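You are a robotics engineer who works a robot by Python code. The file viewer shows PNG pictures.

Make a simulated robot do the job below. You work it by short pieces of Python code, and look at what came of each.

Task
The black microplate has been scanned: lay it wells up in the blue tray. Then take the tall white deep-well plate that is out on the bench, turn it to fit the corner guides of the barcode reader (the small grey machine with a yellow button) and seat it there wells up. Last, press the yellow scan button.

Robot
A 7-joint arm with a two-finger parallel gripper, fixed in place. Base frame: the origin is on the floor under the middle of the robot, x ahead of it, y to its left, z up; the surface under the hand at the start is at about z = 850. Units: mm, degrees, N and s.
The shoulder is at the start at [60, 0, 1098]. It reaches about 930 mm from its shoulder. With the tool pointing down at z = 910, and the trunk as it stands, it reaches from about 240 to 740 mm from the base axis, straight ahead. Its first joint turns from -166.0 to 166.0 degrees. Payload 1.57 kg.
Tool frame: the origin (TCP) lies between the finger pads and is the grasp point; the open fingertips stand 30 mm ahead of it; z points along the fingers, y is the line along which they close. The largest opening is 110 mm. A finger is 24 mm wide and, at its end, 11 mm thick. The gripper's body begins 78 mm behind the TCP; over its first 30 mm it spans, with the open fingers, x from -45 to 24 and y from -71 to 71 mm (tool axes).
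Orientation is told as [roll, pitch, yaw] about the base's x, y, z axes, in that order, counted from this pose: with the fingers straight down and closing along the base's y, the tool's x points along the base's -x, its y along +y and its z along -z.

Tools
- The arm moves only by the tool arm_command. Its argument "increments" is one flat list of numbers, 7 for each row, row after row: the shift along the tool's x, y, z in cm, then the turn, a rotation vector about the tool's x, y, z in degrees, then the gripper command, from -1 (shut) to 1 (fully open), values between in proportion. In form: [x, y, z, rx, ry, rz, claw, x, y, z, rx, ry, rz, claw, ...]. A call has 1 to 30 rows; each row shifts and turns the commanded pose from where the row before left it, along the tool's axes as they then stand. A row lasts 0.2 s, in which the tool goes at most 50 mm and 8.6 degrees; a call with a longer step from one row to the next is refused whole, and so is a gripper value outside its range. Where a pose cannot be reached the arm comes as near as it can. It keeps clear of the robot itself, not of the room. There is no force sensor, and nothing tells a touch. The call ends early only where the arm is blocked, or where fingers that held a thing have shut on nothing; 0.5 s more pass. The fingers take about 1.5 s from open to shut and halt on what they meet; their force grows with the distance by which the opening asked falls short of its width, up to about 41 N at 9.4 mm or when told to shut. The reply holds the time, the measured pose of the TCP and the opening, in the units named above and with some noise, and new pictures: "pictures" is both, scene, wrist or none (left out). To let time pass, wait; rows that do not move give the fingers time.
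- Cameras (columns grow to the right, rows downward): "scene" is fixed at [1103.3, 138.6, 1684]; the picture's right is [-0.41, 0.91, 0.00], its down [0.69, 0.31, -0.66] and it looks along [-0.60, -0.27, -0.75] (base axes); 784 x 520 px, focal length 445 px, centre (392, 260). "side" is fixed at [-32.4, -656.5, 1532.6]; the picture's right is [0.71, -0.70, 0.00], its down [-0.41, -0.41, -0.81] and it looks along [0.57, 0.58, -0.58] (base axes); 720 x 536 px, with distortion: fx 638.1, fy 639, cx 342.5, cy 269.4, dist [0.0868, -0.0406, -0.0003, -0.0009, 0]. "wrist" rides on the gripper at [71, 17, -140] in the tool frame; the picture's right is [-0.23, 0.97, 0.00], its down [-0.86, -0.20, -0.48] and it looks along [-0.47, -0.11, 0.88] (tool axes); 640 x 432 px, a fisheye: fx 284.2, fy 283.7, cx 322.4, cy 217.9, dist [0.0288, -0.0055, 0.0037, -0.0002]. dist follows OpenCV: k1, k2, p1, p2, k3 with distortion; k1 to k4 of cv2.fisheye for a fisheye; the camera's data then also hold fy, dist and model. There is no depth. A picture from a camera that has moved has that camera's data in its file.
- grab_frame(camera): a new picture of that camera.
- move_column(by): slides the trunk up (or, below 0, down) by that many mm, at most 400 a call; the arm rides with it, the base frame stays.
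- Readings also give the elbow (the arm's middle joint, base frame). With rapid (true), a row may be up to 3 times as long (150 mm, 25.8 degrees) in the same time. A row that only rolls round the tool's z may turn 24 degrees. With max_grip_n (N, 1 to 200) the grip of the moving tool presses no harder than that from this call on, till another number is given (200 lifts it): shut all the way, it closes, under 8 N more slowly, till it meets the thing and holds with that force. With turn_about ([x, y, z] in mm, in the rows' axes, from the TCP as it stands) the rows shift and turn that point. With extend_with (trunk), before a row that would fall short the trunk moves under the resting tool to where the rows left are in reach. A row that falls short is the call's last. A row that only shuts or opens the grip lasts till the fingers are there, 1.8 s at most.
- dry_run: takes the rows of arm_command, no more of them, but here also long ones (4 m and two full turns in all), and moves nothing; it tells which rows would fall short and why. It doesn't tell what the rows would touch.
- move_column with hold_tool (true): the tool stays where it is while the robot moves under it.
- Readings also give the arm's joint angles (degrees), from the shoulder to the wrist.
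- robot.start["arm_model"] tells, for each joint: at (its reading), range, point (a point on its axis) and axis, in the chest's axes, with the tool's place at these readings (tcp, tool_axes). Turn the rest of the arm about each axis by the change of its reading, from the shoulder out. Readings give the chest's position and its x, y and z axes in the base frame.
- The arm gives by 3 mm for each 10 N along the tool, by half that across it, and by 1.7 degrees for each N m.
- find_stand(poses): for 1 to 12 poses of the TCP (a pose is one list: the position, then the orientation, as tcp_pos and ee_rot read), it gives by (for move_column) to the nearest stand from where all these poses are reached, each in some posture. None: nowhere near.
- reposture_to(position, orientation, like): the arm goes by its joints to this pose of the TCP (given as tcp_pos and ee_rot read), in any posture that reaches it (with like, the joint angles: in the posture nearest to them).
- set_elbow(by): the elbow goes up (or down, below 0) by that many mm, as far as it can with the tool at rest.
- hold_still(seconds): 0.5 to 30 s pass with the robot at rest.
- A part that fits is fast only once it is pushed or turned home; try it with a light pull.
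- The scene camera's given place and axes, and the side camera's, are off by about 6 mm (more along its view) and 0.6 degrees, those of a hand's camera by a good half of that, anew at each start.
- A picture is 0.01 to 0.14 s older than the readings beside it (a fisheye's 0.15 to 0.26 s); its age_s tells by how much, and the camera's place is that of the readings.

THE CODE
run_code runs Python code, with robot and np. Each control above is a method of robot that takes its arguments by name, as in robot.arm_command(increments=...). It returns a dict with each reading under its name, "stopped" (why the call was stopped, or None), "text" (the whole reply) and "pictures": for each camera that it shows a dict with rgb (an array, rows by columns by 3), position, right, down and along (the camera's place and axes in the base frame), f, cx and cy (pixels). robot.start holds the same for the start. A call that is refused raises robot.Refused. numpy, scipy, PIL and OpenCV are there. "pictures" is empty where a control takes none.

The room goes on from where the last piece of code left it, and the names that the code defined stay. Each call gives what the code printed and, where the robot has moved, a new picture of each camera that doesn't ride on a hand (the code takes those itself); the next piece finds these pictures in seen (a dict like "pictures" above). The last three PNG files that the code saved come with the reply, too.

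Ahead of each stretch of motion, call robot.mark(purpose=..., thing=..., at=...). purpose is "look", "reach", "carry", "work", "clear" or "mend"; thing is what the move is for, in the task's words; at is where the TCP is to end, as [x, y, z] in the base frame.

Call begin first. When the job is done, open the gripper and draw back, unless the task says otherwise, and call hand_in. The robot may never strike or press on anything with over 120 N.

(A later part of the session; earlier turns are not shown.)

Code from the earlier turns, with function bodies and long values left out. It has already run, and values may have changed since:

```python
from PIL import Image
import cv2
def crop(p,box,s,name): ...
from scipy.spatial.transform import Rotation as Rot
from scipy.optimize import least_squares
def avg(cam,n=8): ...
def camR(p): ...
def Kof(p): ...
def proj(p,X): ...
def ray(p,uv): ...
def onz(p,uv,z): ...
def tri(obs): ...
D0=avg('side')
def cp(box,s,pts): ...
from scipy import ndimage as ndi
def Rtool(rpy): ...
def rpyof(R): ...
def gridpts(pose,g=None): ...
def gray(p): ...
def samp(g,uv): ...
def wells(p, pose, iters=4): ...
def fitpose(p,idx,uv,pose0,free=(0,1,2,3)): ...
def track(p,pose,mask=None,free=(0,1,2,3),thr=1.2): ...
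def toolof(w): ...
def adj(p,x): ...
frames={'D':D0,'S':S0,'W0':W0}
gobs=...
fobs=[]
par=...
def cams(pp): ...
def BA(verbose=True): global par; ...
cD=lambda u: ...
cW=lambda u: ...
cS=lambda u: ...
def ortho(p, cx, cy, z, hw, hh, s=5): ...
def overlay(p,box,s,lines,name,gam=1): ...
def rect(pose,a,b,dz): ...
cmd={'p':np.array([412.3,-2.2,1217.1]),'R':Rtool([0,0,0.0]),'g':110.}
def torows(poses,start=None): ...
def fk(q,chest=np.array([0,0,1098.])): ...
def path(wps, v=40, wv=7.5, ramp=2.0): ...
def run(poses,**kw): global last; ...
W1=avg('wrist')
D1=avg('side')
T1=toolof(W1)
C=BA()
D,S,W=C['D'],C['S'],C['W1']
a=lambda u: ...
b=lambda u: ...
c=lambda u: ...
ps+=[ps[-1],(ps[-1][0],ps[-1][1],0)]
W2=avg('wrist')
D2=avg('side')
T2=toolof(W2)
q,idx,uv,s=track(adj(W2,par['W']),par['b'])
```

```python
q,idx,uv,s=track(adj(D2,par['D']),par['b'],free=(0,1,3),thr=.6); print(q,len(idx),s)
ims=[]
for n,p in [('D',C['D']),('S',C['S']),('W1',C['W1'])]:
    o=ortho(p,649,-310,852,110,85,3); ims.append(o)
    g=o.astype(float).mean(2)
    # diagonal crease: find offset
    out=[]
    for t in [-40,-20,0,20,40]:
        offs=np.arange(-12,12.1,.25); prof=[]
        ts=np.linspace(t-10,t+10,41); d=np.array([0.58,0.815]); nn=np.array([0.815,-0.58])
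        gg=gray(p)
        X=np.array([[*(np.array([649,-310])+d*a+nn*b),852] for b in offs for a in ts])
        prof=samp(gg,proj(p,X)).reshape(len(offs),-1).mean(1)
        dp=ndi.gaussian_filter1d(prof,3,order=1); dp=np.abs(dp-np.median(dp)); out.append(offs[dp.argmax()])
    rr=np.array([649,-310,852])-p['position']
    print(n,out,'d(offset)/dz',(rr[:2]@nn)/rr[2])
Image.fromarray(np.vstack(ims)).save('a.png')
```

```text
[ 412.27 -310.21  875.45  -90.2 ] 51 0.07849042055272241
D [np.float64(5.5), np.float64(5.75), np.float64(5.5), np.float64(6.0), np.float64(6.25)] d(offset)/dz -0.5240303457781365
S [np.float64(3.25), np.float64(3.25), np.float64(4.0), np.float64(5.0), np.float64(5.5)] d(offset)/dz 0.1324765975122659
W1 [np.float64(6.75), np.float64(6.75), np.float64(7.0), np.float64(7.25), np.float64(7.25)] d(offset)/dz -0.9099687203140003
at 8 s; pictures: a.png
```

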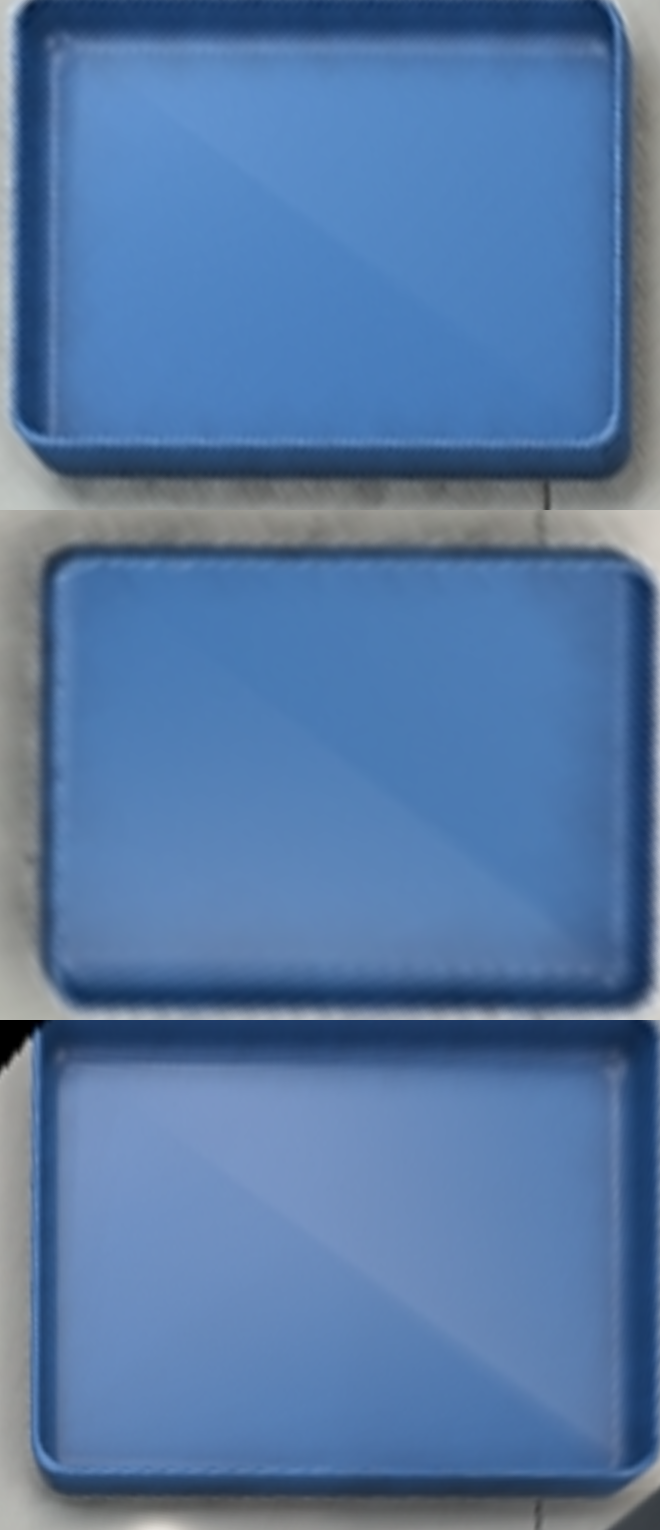

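```python
robot.mark(purpose='carry',thing='black microplate',at=[649,-310,890])
o=[0,0,-90.2]
ps=path([([413.7,-310.8,915],o,0,14),([450,-310.8,940],o,0),([615,-310,935],o,0),([649,-310,908],o,0,30),([649,-310,890],o,0,9)])
print(robot.dry_run(increments=torows(ps))['text'])
r=run(ps)
W3=avg('wrist');D3=avg('side');S3=avg('scene')
T3=toolof(W3);print(T3[0],rpyof(T3[1]))
q,idx,uv,s=track(adj(W3,par['W']),[*(T3[0]+[0,1.2,-22.2]),-90.2,0,0],free=range(6)); print(q,q[:3]-T3[0],len(idx),s)
qd,idx,uv,s=track(adj(D3,par['D']),[648,-309.5,868,-90.2],thr=.6); print(qd,len(idx),s)
crop(W3,(100,0,540,320),2.5,'a.png')
crop(D3,(410,280,600,425),5,'b.png')
crop(D3,(330,380,480,500),8,'c.png')
```

```text
every row is in reach
13 rows; cmd [ 649. -310.  890.] [  0.    0.  -90.2] stopped None
t: 10.9
tcp_pos: [649.7, -308.9, 891.1]
ee_rot: [0.0, -0.1, -90.0]
finger_gap: 81.5
joint angles: [27.6, 63.0, 6.3, 35.2, 0.2, 75.5, 62.2]
elbow: [324.7, -137.2, 1189.4]
joints allow a turn about the tool's z of: [110.0, -230.0]
trunk travel left (down, up): [-505.0, 85.0]
chest position: [-0.4, -0.3, 1097.6]
chest axes: [[1.0, 0.0, -0.0001], [0.0, 1.0, 0.0001], [0.0001, -0.0001, 1.0]]
[ 648.02 -310.23  889.85] [ -0.13  -0.01 -89.88]
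[ 648.02 -308.99  867.69  -90.29   -0.07    0.19] [ -0.     1.24 -22.16] 95 0.0879355116268221
[ 648.67 -309.42  867.95  -90.26] 61 0.061488200432297836
at 11 s; pictures: scene, side, a.png, b.png, c.png
```

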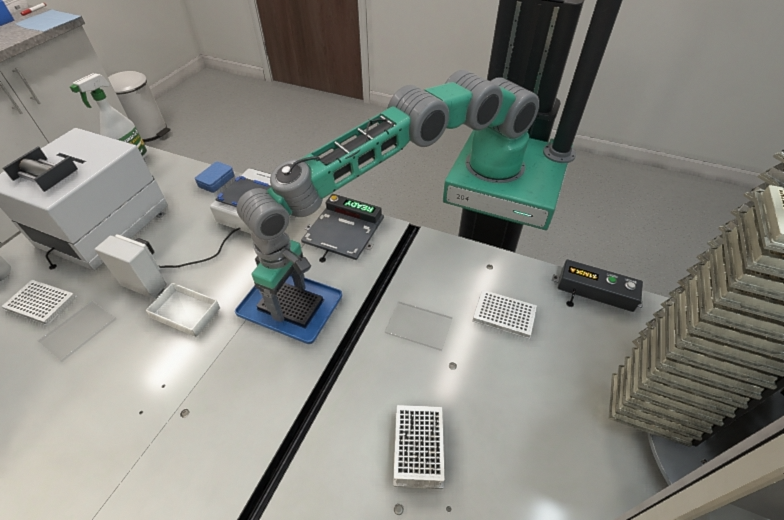

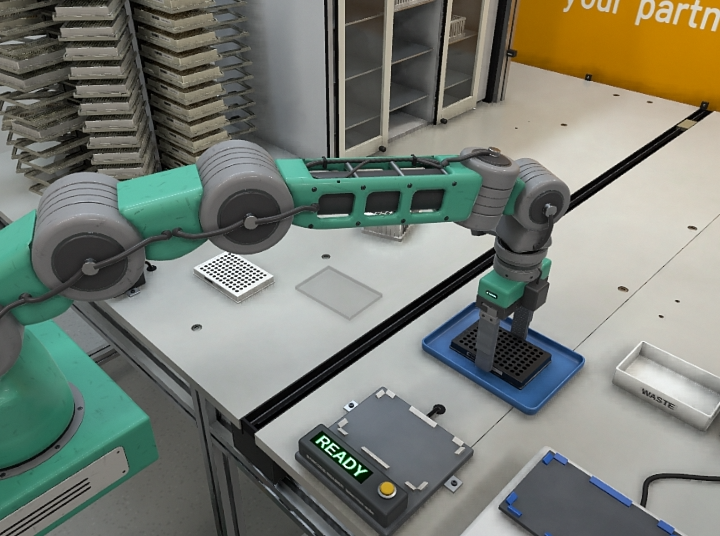

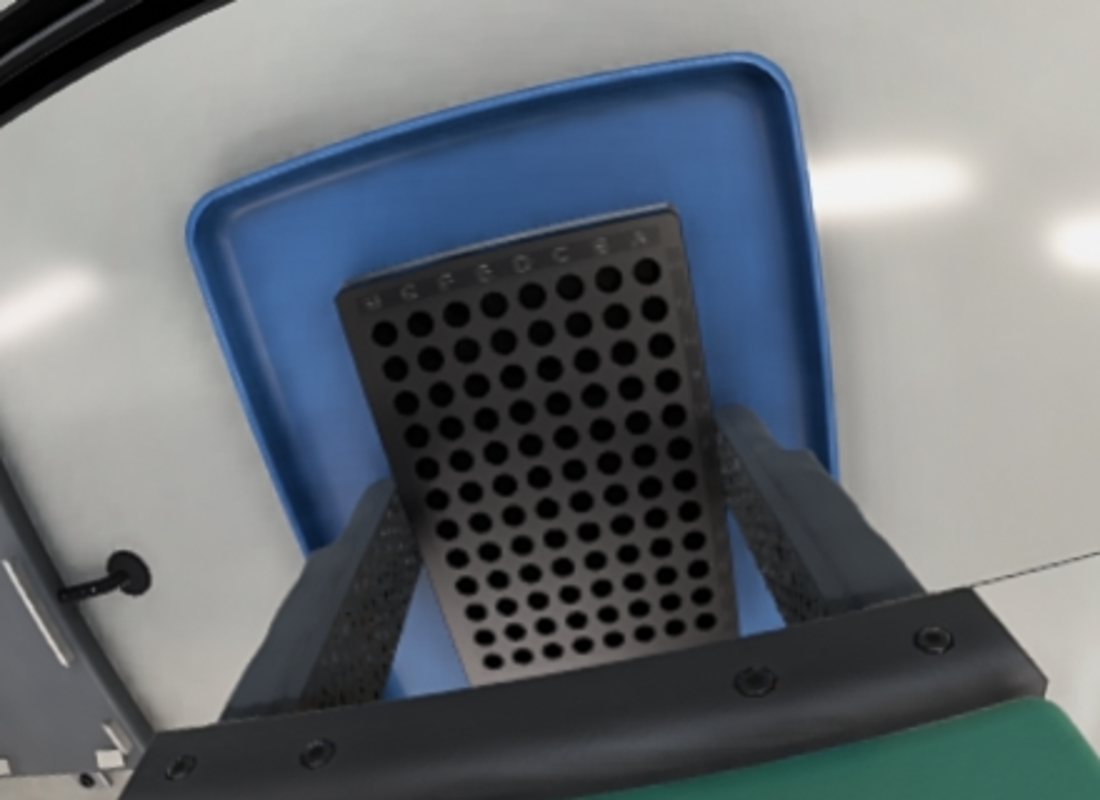

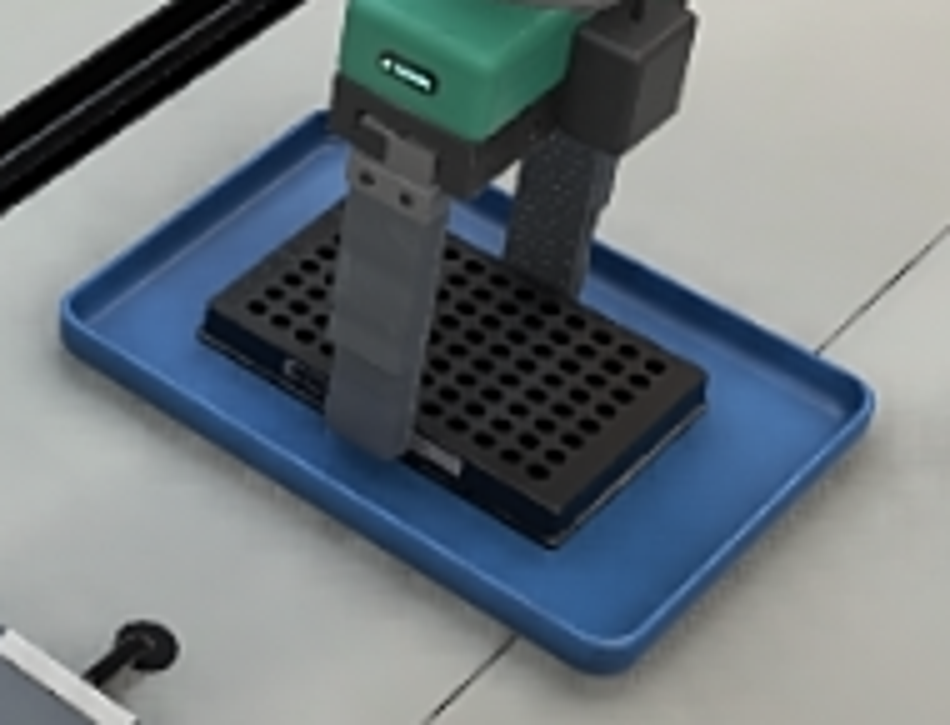

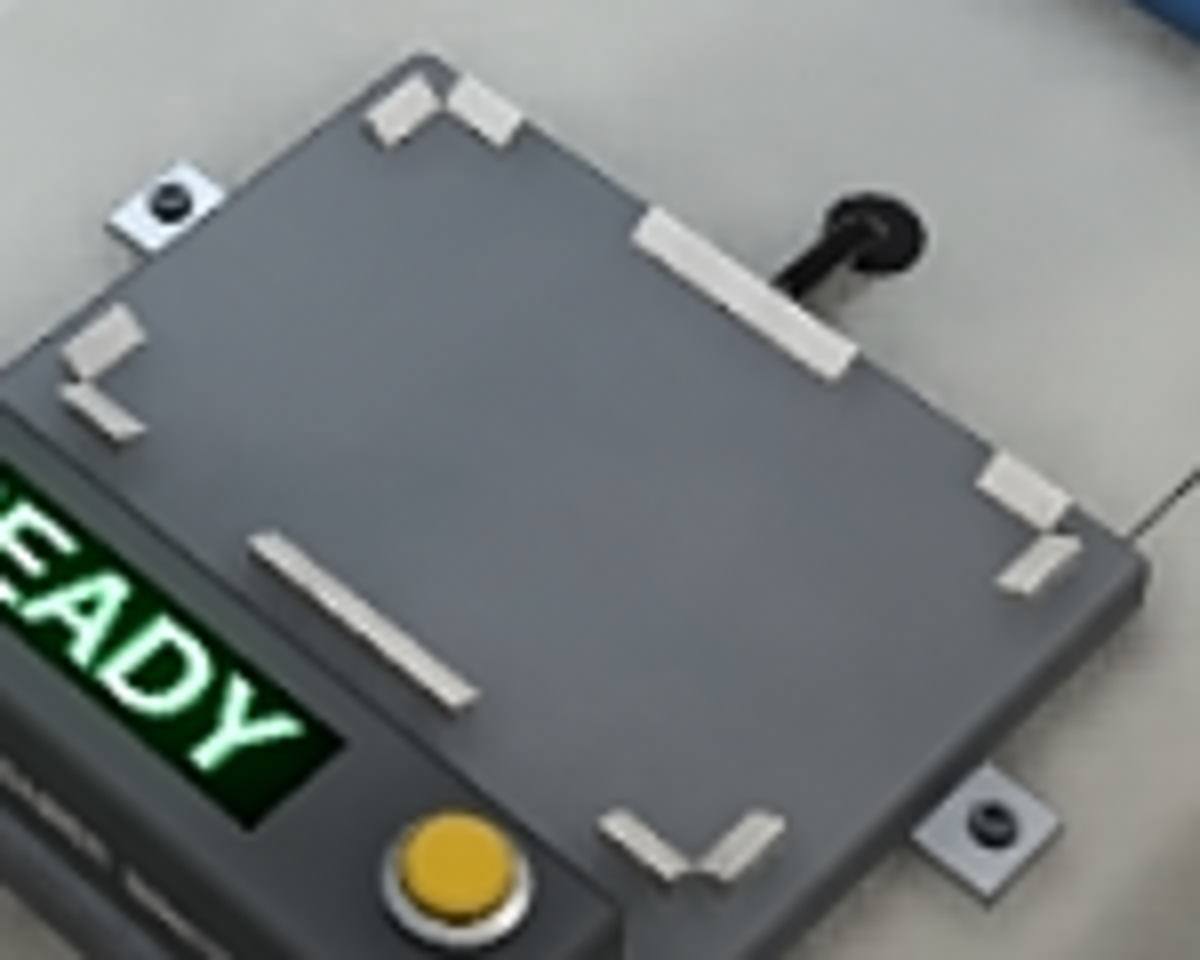

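```python
yaw=par['d'][3]; u=np.array([np.cos(np.radians(yaw)),np.sin(np.radians(yaw)),0]); nrm=np.array([-u[1],u[0],0])
og=[0,-30,yaw]; Gp=par['d'][:3]-u*15; Gp[2]=894; pre=Gp-Rtool(og)[:,2]*60
robot.mark(purpose='clear',thing='black microplate',at=[647,-308,930])
ps=[(cmd['p'],cmd['R'],99)]; cmd['g']=99
ps+=path([([647,-308,930],o,99,25)],ramp=1)
r=run(ps)
ps=path([([660,-230,975],[0,-5,-68],110),([735,5,985],[0,-26,10],110),(pre,og,110)])
print(robot.dry_run(increments=torows(ps+[(Gp,Rtool(og),110)]))['text'])
robot.mark(purpose='reach',thing='tall white deep-well plate',at=list(map(float,Gp)))
r=run(ps)
W4=avg('wrist');D4=avg('side');S4=avg('scene')
T4=toolof(W4);print(T4[0],rpyof(T4[1]))
q,idx,uv,s=track(adj(W4,par['W']),par['d']); print(q,q[:3]-T4[0],len(idx),s)
qd,idx,uv,s=track(adj(D4,par['D']),[648,-309.5,868,-90.2],thr=.6); print(qd,len(idx),s)
crop(W4,(100,0,540,320),2.5,'a.png')
crop(D4,(310,120,440,250),7,'b.png')
```

```text
4 rows; cmd [ 647. -308.  930.] [  0.    0.  -90.2] stopped None
t: 12.9
tcp_pos: [647.5, -308.9, 929.8]
ee_rot: [0.0, -0.1, -90.0]
finger_gap: 98.9
joint angles: [27.7, 59.7, 5.4, 36.2, 0.3, 78.7, 62.0]
elbow: [316.5, -135.8, 1206.5]
joints allow a turn about the tool's z of: [110.0, -230.0]
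trunk travel left (down, up): [-505.0, 85.0]
chest position: [-0.4, -0.3, 1097.6]
chest axes: [[1.0, 0.0, -0.0001], [0.0, 1.0, 0.0001], [0.0001, -0.0001, 1.0]]
every row is in reach
18 rows; cmd [790.52  54.4  945.96] [  0.   -30.    20.53] stopped None
t: 16.9
tcp_pos: [788.6, 54.0, 946.4]
ee_rot: [0.0, -30.1, 20.7]
finger_gap: 108.0
joint angles: [0.7, 43.5, 15.0, 53.8, -13.4, 38.6, -10.2]
elbow: [320.7, -2.0, 1261.7]
joints allow a turn about the tool's z of: [180.0, -160.0]
trunk travel left (down, up): [-505.0, 85.0]
chest position: [-0.7, -0.1, 1097.7]
chest axes: [[1.0, 0.0, 0.0002], [0.0, 1.0, -0.0001], [-0.0002, 0.0001, 1.0]]
[789.64  52.37 945.18] [ -0.15 -30.09  20.74]
[835.58  71.81 893.28  20.64] [ 45.93  19.44 -51.9 ] 96 0.11866454245732568
[ 649.35 -309.18  867.06  -90.23] 96 0.05383831818463223
at 17 s; pictures: scene, side, a.png, b.png
```

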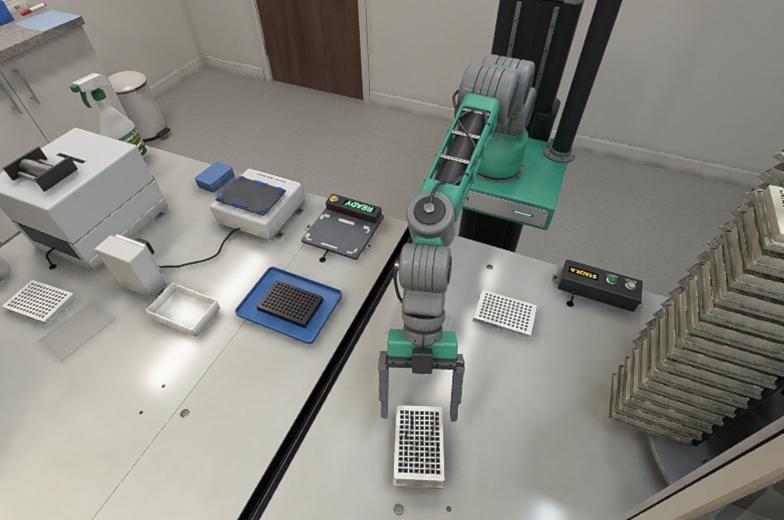

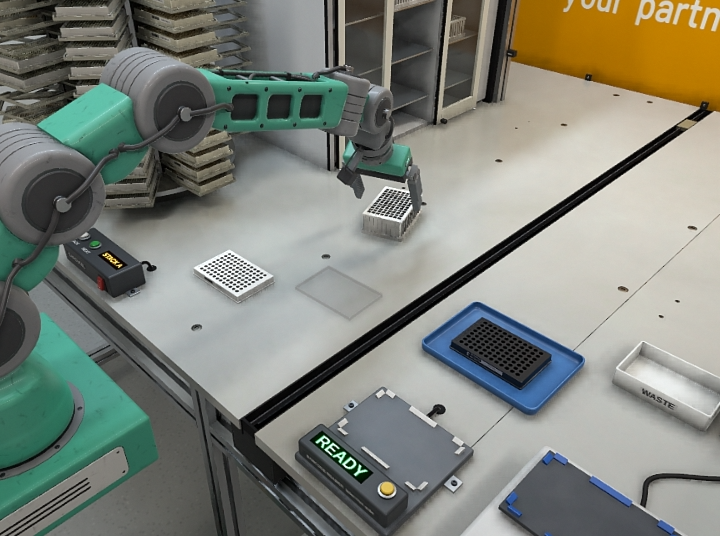

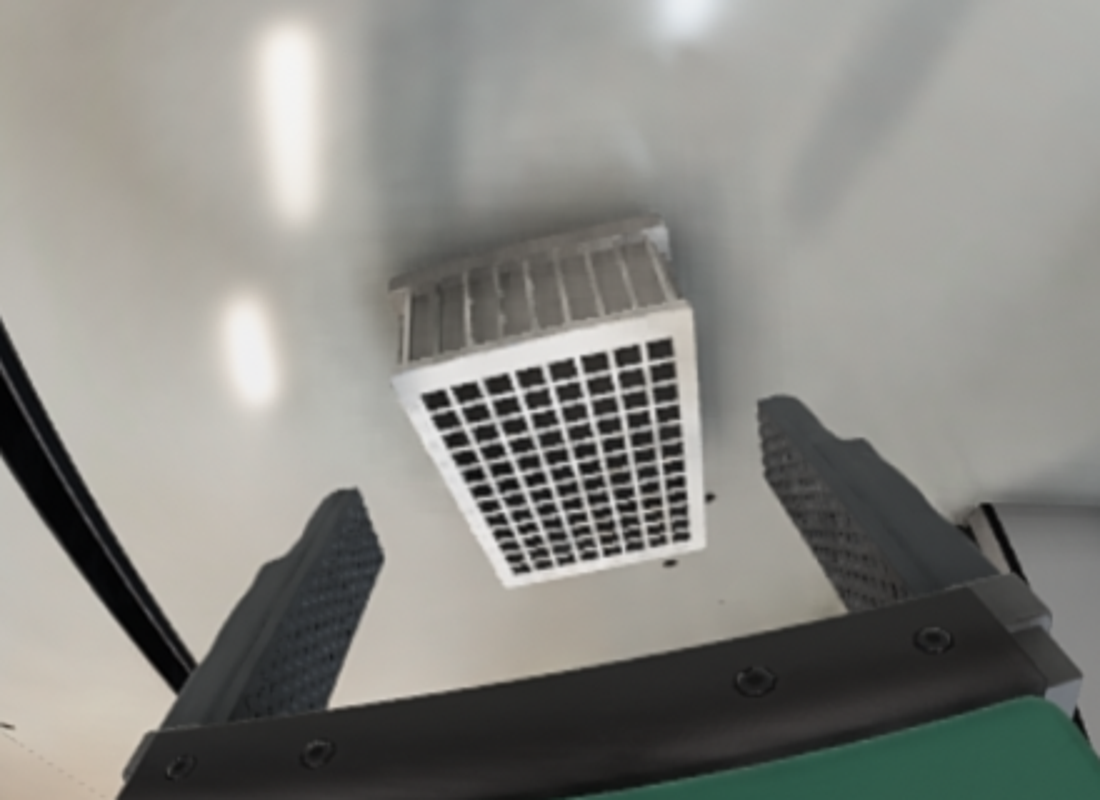

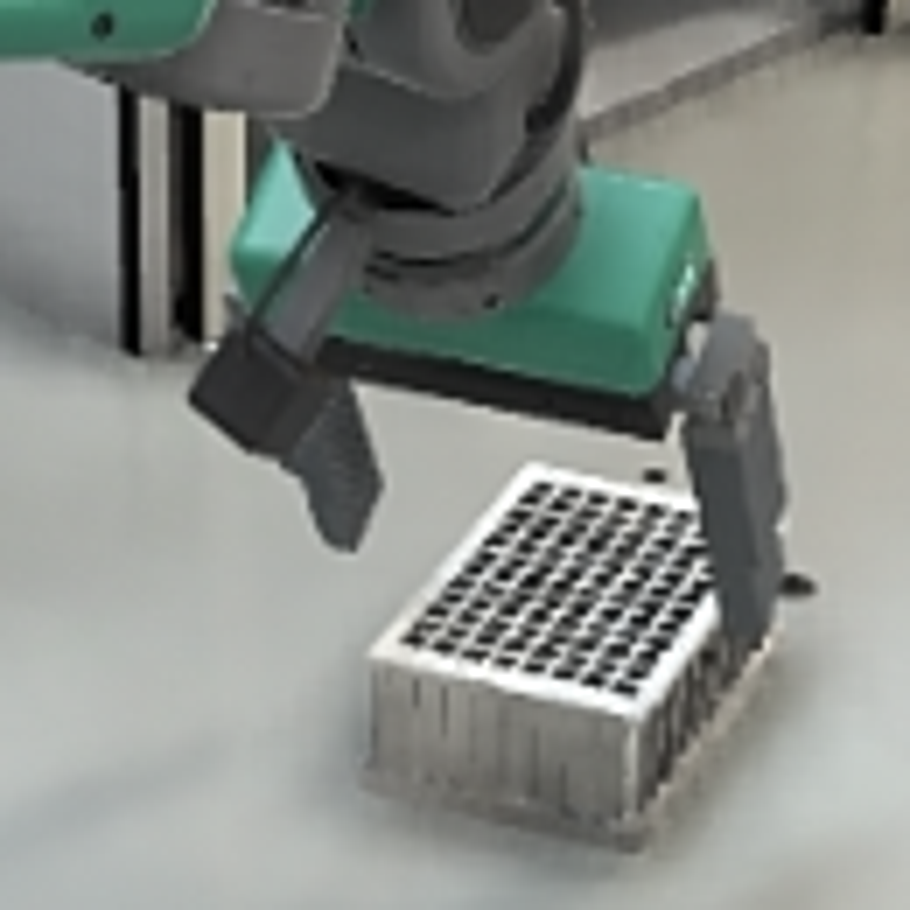

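```python
og=[0,-30,yaw-0.1]
G2=Gp+nrm*2.0+u*3+[0,0,1.0]
ps=path([(G2-Rtool(og)[:,2]*25,og,110,22),(G2,og,110,15)])
ps+=[ps[-1],(ps[-1][0],ps[-1][1],0)]
t=robot.dry_run(increments=torows(ps+[(G2+[0,0,25],Rtool(og),0),(G2-u*25+[0,0,70],Rtool(og),0)]))['text']; print(t)
assert 'every row' in t
robot.mark(purpose='reach',thing='tall white deep-well plate',at=list(map(float,G2)))
r=run(ps,max_grip_n=28)
W5=avg('wrist');D5=avg('side');S5=avg('scene')
T5=toolof(W5);print(T5[0],rpyof(T5[1]))
q,idx,uv,s=track(adj(W5,par['W']),[*(T5[0]+u*16.8+[0,0,-1]),20.6,0,0],free=range(6)); print(q,q[:3]-T5[0],len(idx),s)
crop(W5,(100,0,540,320),2.5,'a.png')
crop(D5,(310,120,440,250),7,'b.png')
crop(S5,(360,350,480,500),6,'c.png')
```

```text
every row is in reach
8 rows; cmd [820.72  67.85 895.  ] [ -0.   -30.    20.43] stopped None
t: 19.8
tcp_pos: [819.8, 68.7, 894.2]
ee_rot: [0.0, -30.0, 20.6]
finger_gap: 82.0
joint angles: [-0.7, 57.6, 11.4, 42.4, -12.8, 39.4, -9.2]
elbow: [348.9, 2.4, 1203.1]
joints allow a turn about the tool's z of: [180.0, -160.0]
trunk travel left (down, up): [-505.0, 85.0]
chest position: [-0.5, -0.2, 1097.7]
chest axes: [[1.0, 0.0, 0.0], [0.0, 1.0, 0.0], [0.0, 0.0, 1.0]]
[821.76  67.95 894.16] [  0.  -30.1  20.7]
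[834.56  72.79 893.76  20.58   0.19  -0.03] [12.8   4.84 -0.39] 96 0.11280821165776042
at 20 s; pictures: scene, side, a.png, b.png, c.png
```

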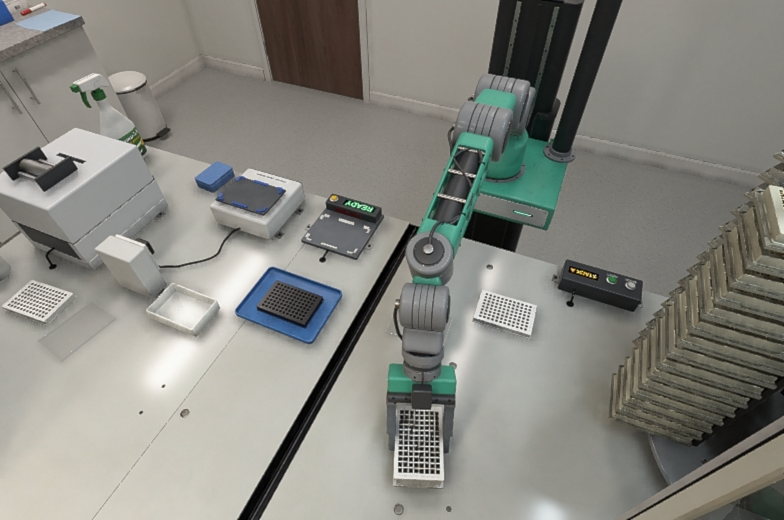

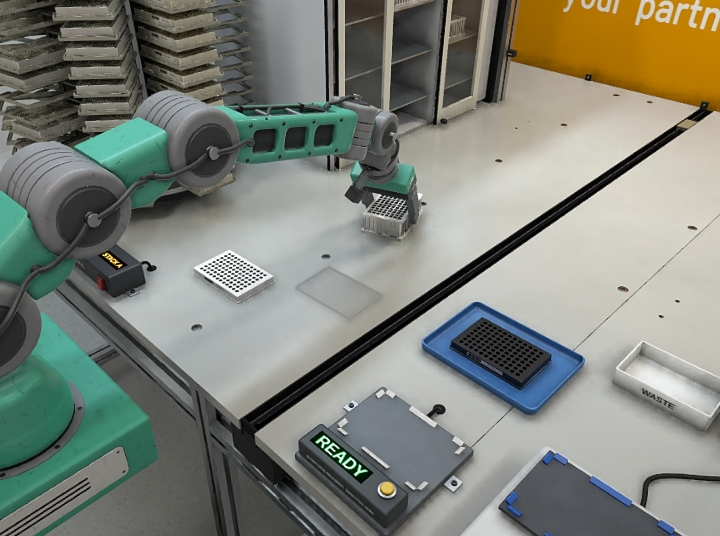

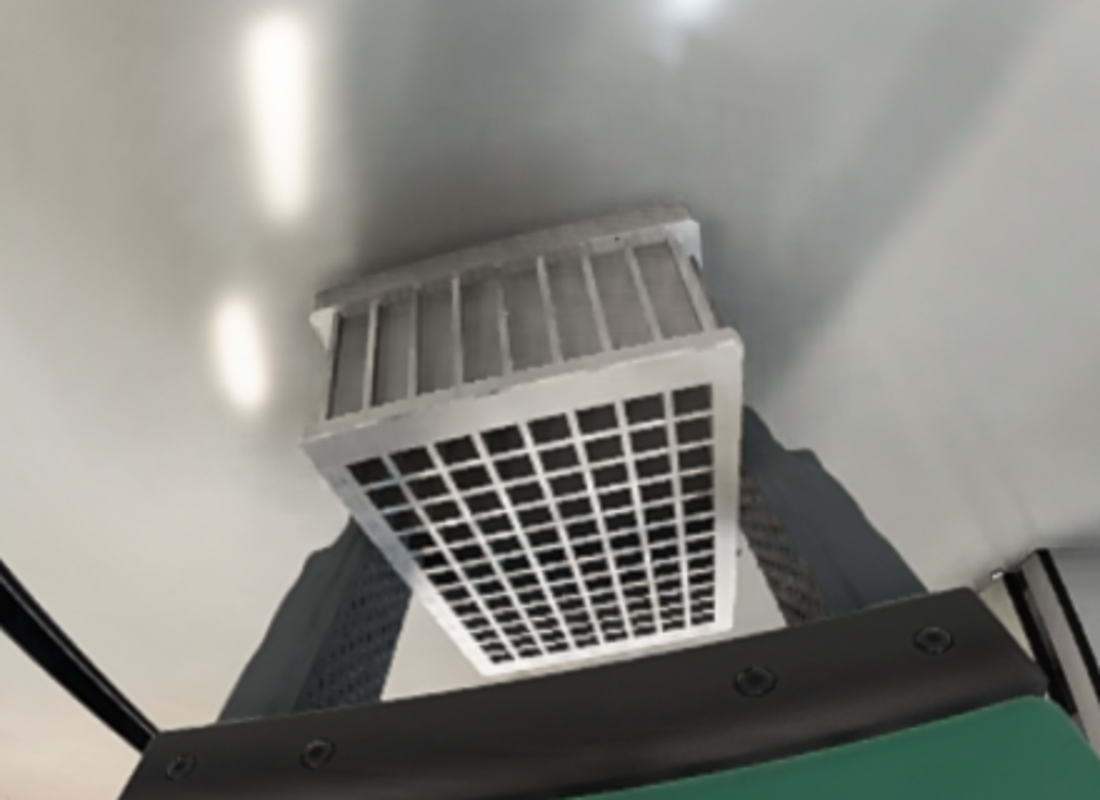

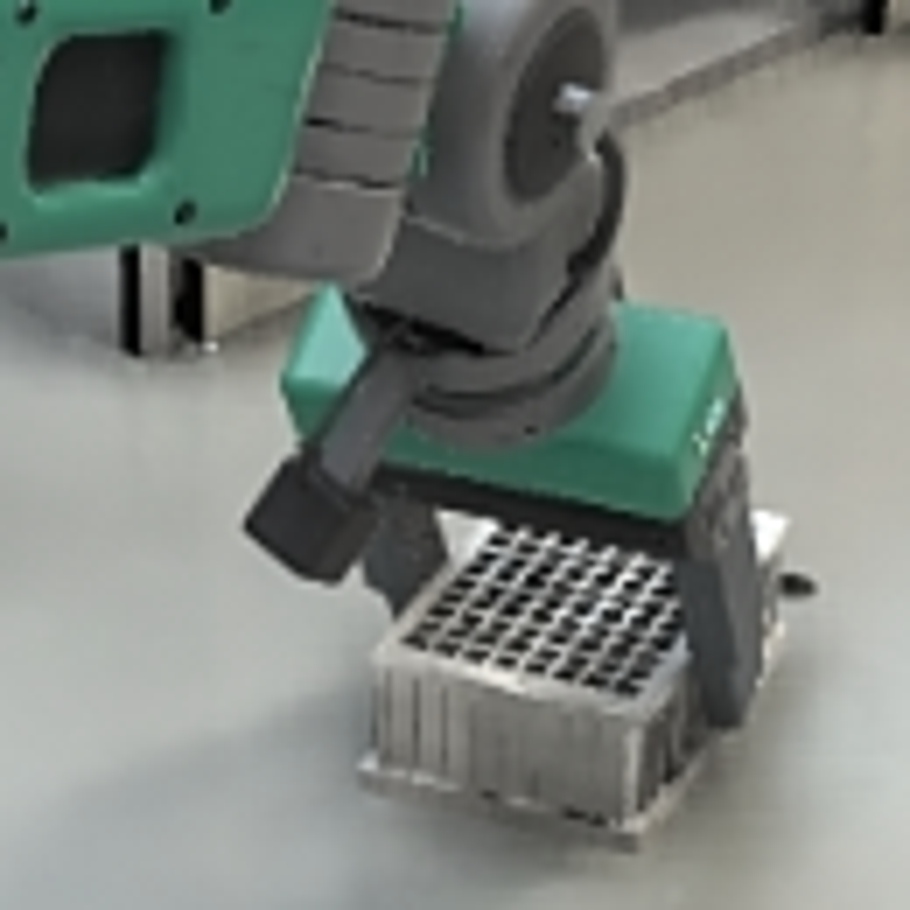

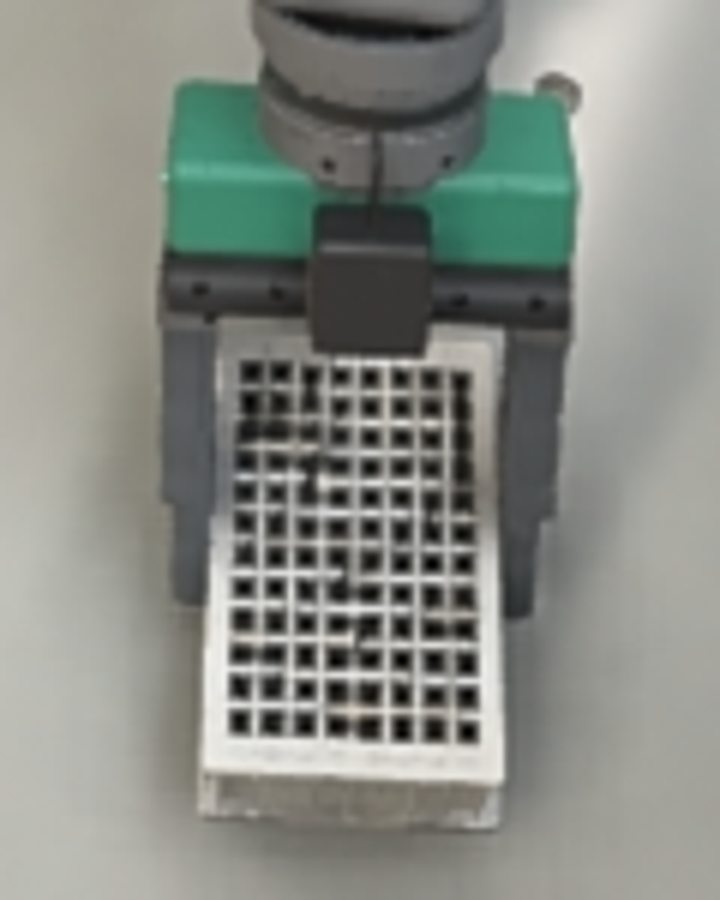

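```python
relp=T5[1].T@(q[:3]-T5[0]); relR=T5[1].T@Rot.from_euler('xyz',[q[4],q[5],q[3]],degrees=True).as_matrix(); print(relp)
aa=np.arange(-75,75,.15); zz=np.arange(10,-55,-.15); A,Z=np.meshgrid(aa,zz)
uv=proj(C['D'],gridpts(par['d'],np.c_[A.ravel(),np.full(A.size,-40),Z.ravel()])).reshape(*A.shape,2).astype(np.float32)
Image.fromarray(cv2.remap(D0['rgb'],uv[...,0],uv[...,1],cv2.INTER_CUBIC)).save('a.png')
overlay(adj(W5,par['W']),(200,60,420,290),5,[(rect(q,63.9,42.75,-44),(255,0,0)),(rect(q,62.5,41.3,0),(0,255,255))],'b.png',1.5)
op=[0,-30,-90.2]
H=np.array([414.8,-297.1,921])
ps=path([(G2+[-2,-1,22],og,0,16),([760,35,965],[0,-30,8],0),([450,-265,965],[0,-30,-84],0),(H+[0,0,14],op,0,25),(H,op,0,14)])
print(len(ps),robot.dry_run(increments=torows(ps+[(H-[0,0,18],Rtool(op),0)]))['text'])
```

```text
[-11.64   0.     7.2 ]
22 every row is in reach
at 20 s; pictures: scene, side, a.png, b.png
```

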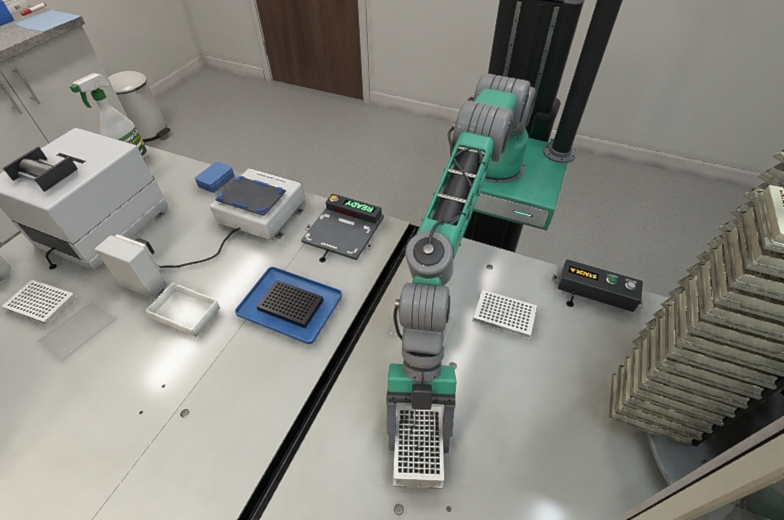

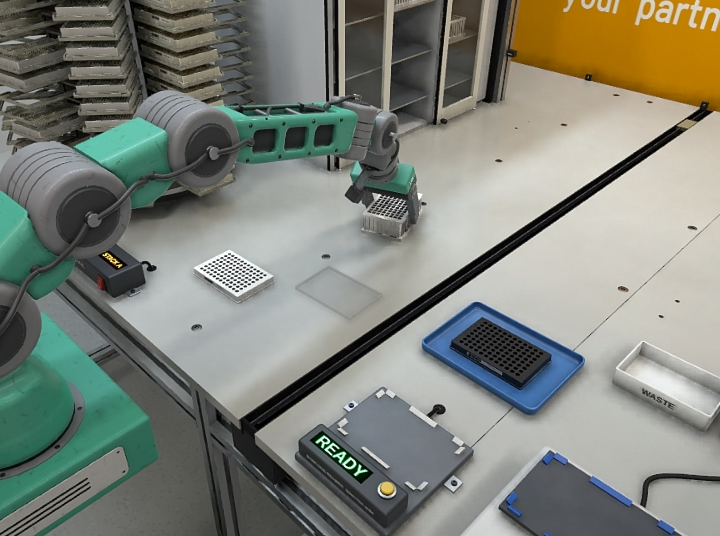

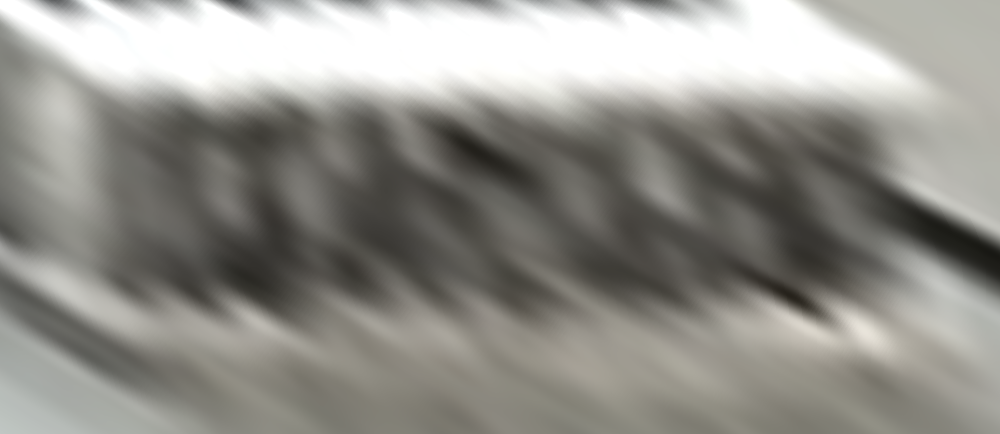

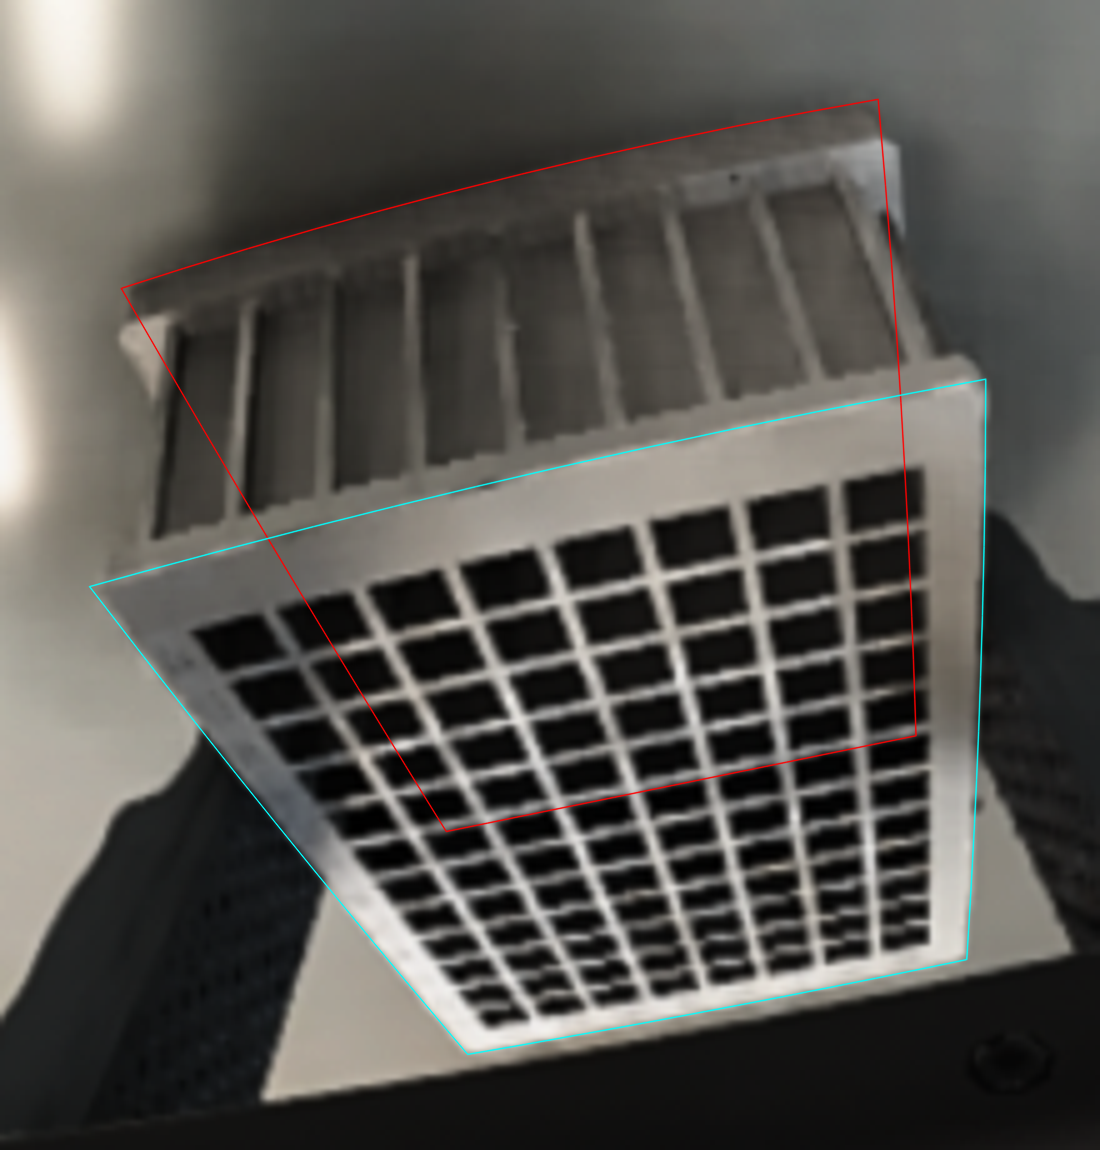

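```python
op=[0,-30,89.8]
H=np.array([414.6,-324.5,921])
ps=path([(G2+[-2,-1,22],og,0,16),([765,30,965],[0,-30,28],0),([450,-290,968],[0,-30,85],0),(H+[0,0,14],op,0,25),(H,op,0,14)],v=36)
print(len(ps),robot.dry_run(increments=torows(ps+[(H-[0,0,18],Rtool(op),0),([414,-345,970],Rtool(op),100),([325.5,-365.7,960],Rtool([0,0,90]),0),([325.5,-365.7,920],Rtool([0,0,90]),0)]))['text'])
def ik(p,R,q0):
    q0=np.array(q0,float)
    def f(q):
        a,b,_=fk(q); return np.r_[a-p,200*Rot.from_matrix(b.T@R).as_rotvec(),0.01*(q-q0)]
    return least_squares(f,q0).x
qq=last['joint angles']
for p,R,g in ps[::3]+[ps[-1]]:
    qq=ik(p,R,qq); print(p,qq)
print(fk(qq)[2])
# shaker
print(tri([(C['D'],np.array([548,451.])),(C['W0'],cp((0,0),2,(224,447))),(C['S'],np.array([266,213.]))]))
print(tri([(C['D'],np.array([499,505.])),(C['W0'],cp((0,0),2,(184,361))),(C['S'],np.array([287,189.]))]))
```

```text
22 would fall short: row 17, 18, 19, 20, 24 (row 17: joint 5 at its end (1 is at the shoulder); short by 5.0 mm and 1.0 degrees; another posture of the arm reaches the last pose; with extend_with the robot looks for a place from which the rows are in reach)
[820.59  67.79 900.27] [ -0.75  56.76  11.36  42.8  -12.66  39.84  -9.01]
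[785.94  45.27 957.21] [  2.72  43.59  13.95  53.4  -17.72  40.57 -12.57]
[705.09 -22.11 966.25] [ 14.04  29.82  19.14  68.32 -30.5   38.98 -27.73]
[629.96 -97.89 967.24] [ 27.15  26.15  20.71  72.87 -43.95  44.93 -43.52]
[ 557.46 -176.2   967.76] [ 39.68  29.52  19.24  70.52 -57.7   55.34 -55.8 ]
[ 484.86 -254.42  967.98] [ 50.71  41.02  10.91  64.39 -76.04  66.81 -59.39]
[ 424.13 -315.26  953.82] [  58.11   65.22  -13.2    59.36 -102.88   73.46  -46.75]
[ 414.6 -324.5  921. ] [  58.96   66.43   -2.2    47.14 -107.62   74.21  -44.02]
[ 414.6 -324.5  921. ] [  58.96   66.41   -2.14   47.09 -107.65   74.21  -43.98]
[[  60.      0.    934.  ]
 [  59.91   -0.05 1098.1 ]
 [ 133.89 -122.81 1160.64]
 [ 214.81 -257.37 1195.11]
 [ 362.38 -502.66 1122.88]
 [ 414.18 -446.   1131.44]
 [ 414.33 -411.01 1070.81]]
(array([ 476.31, -475.21,  927.94]), [array([-1.9, -1.5]), array([ 0.1, -1.2]), array([-1.6,  0. ])])
(array([ 376.59, -475.19,  926.55]), [array([-2.3, -0.8]), array([-0.5, -0.3]), array([-0.9,  0.4])])
at 20 s; pictures: scene, side
```

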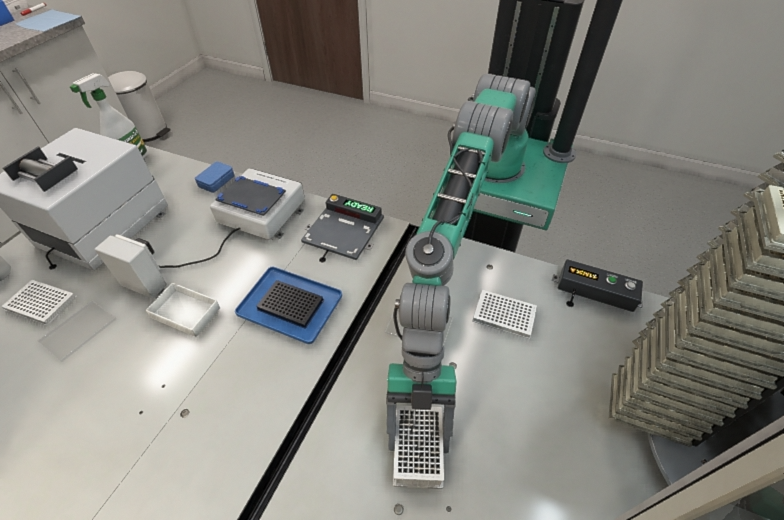

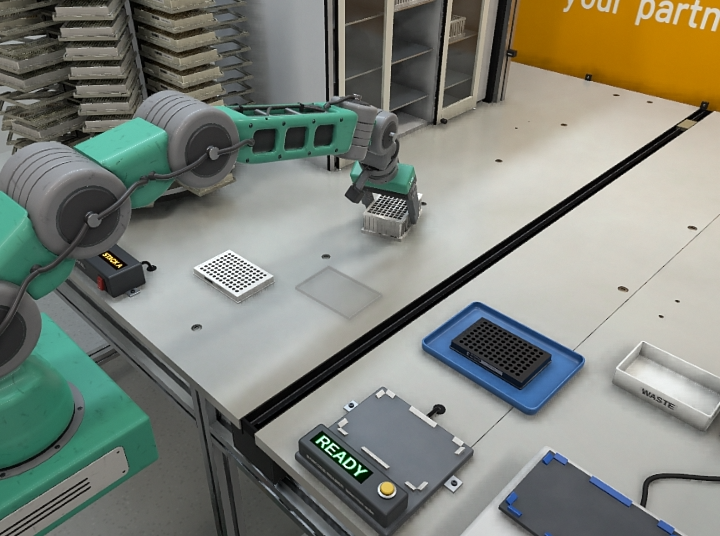

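```python
op=[0,-30,-90.2]
H=np.array([414.8,-297.1,921])
ps=path([(G2+[-2,-1,22],og,0,16),([760,35,965],[0,-30,8],0),([450,-265,965],[0,-30,-84],0),(H+[0,0,14],op,0,25),(H,op,0,14)])
robot.mark(purpose='carry',thing='tall white deep-well plate',at=[414.8,-297.1,905.5])
r=run(ps)
W6=avg('wrist');D6=avg('side');S6=avg('scene')
T6=toolof(W6);print(T6[0],rpyof(T6[1]))
q6,idx,uv,s=track(adj(W6,par['W']),[*(T6[0]+T6[1]@relp),-90.2,0,0],free=range(6)); print(q6,T6[1].T@(q6[:3]-T6[0]),len(idx),s)
g6=[*(cmd['p']+cmd['R']@relp),-90.2]
qd,idxd,uvd,s=track(adj(D6,par['D']),g6,thr=.8); print(qd,len(idxd),s)
qs,idxs,uvs,s=track(adj(S6,par['S']),g6,thr=.8); print(qs,len(idxs),s)
crop(W6,(100,0,540,320),2.5,'a.png')
crop(D6,(320,340,480,510),6,'b.png')
crop(S6,(290,170,400,275),9,'c.png')
```

```text
22 rows; cmd [ 414.8 -297.1  921. ] [  0.  -30.  -90.2] stopped None
t: 24.7
tcp_pos: [415.0, -296.1, 921.0]
ee_rot: [-0.1, -29.8, -90.3]
finger_gap: 81.9
joint angles: [20.4, 0.6, 33.0, 102.4, 32.1, 28.7, 50.3]
elbow: [169.9, -43.8, 1363.0]
joints allow a turn about the tool's z of: [120.0, -220.0]
trunk travel left (down, up): [-505.0, 85.0]
chest position: [-0.4, -0.2, 1097.6]
chest axes: [[1.0, 0.0, -0.0001], [0.0, 1.0, 0.0], [0.0001, 0.0, 1.0]]
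[ 413.41 -297.42  920.78] [ -0.12 -29.7  -90.07]
[ 413.37 -311.38  920.05  -90.4    -0.04    0.36] [-11.77  -0.     7.55] 96 0.09754290399688374
[ 414.17 -310.05  920.41  -90.67] 88 0.10626508170065445
[ 405.86 -315.43  911.39  -90.16] 33 0.10018185324550315
at 25 s; pictures: scene, side, a.png, b.png, c.png
```

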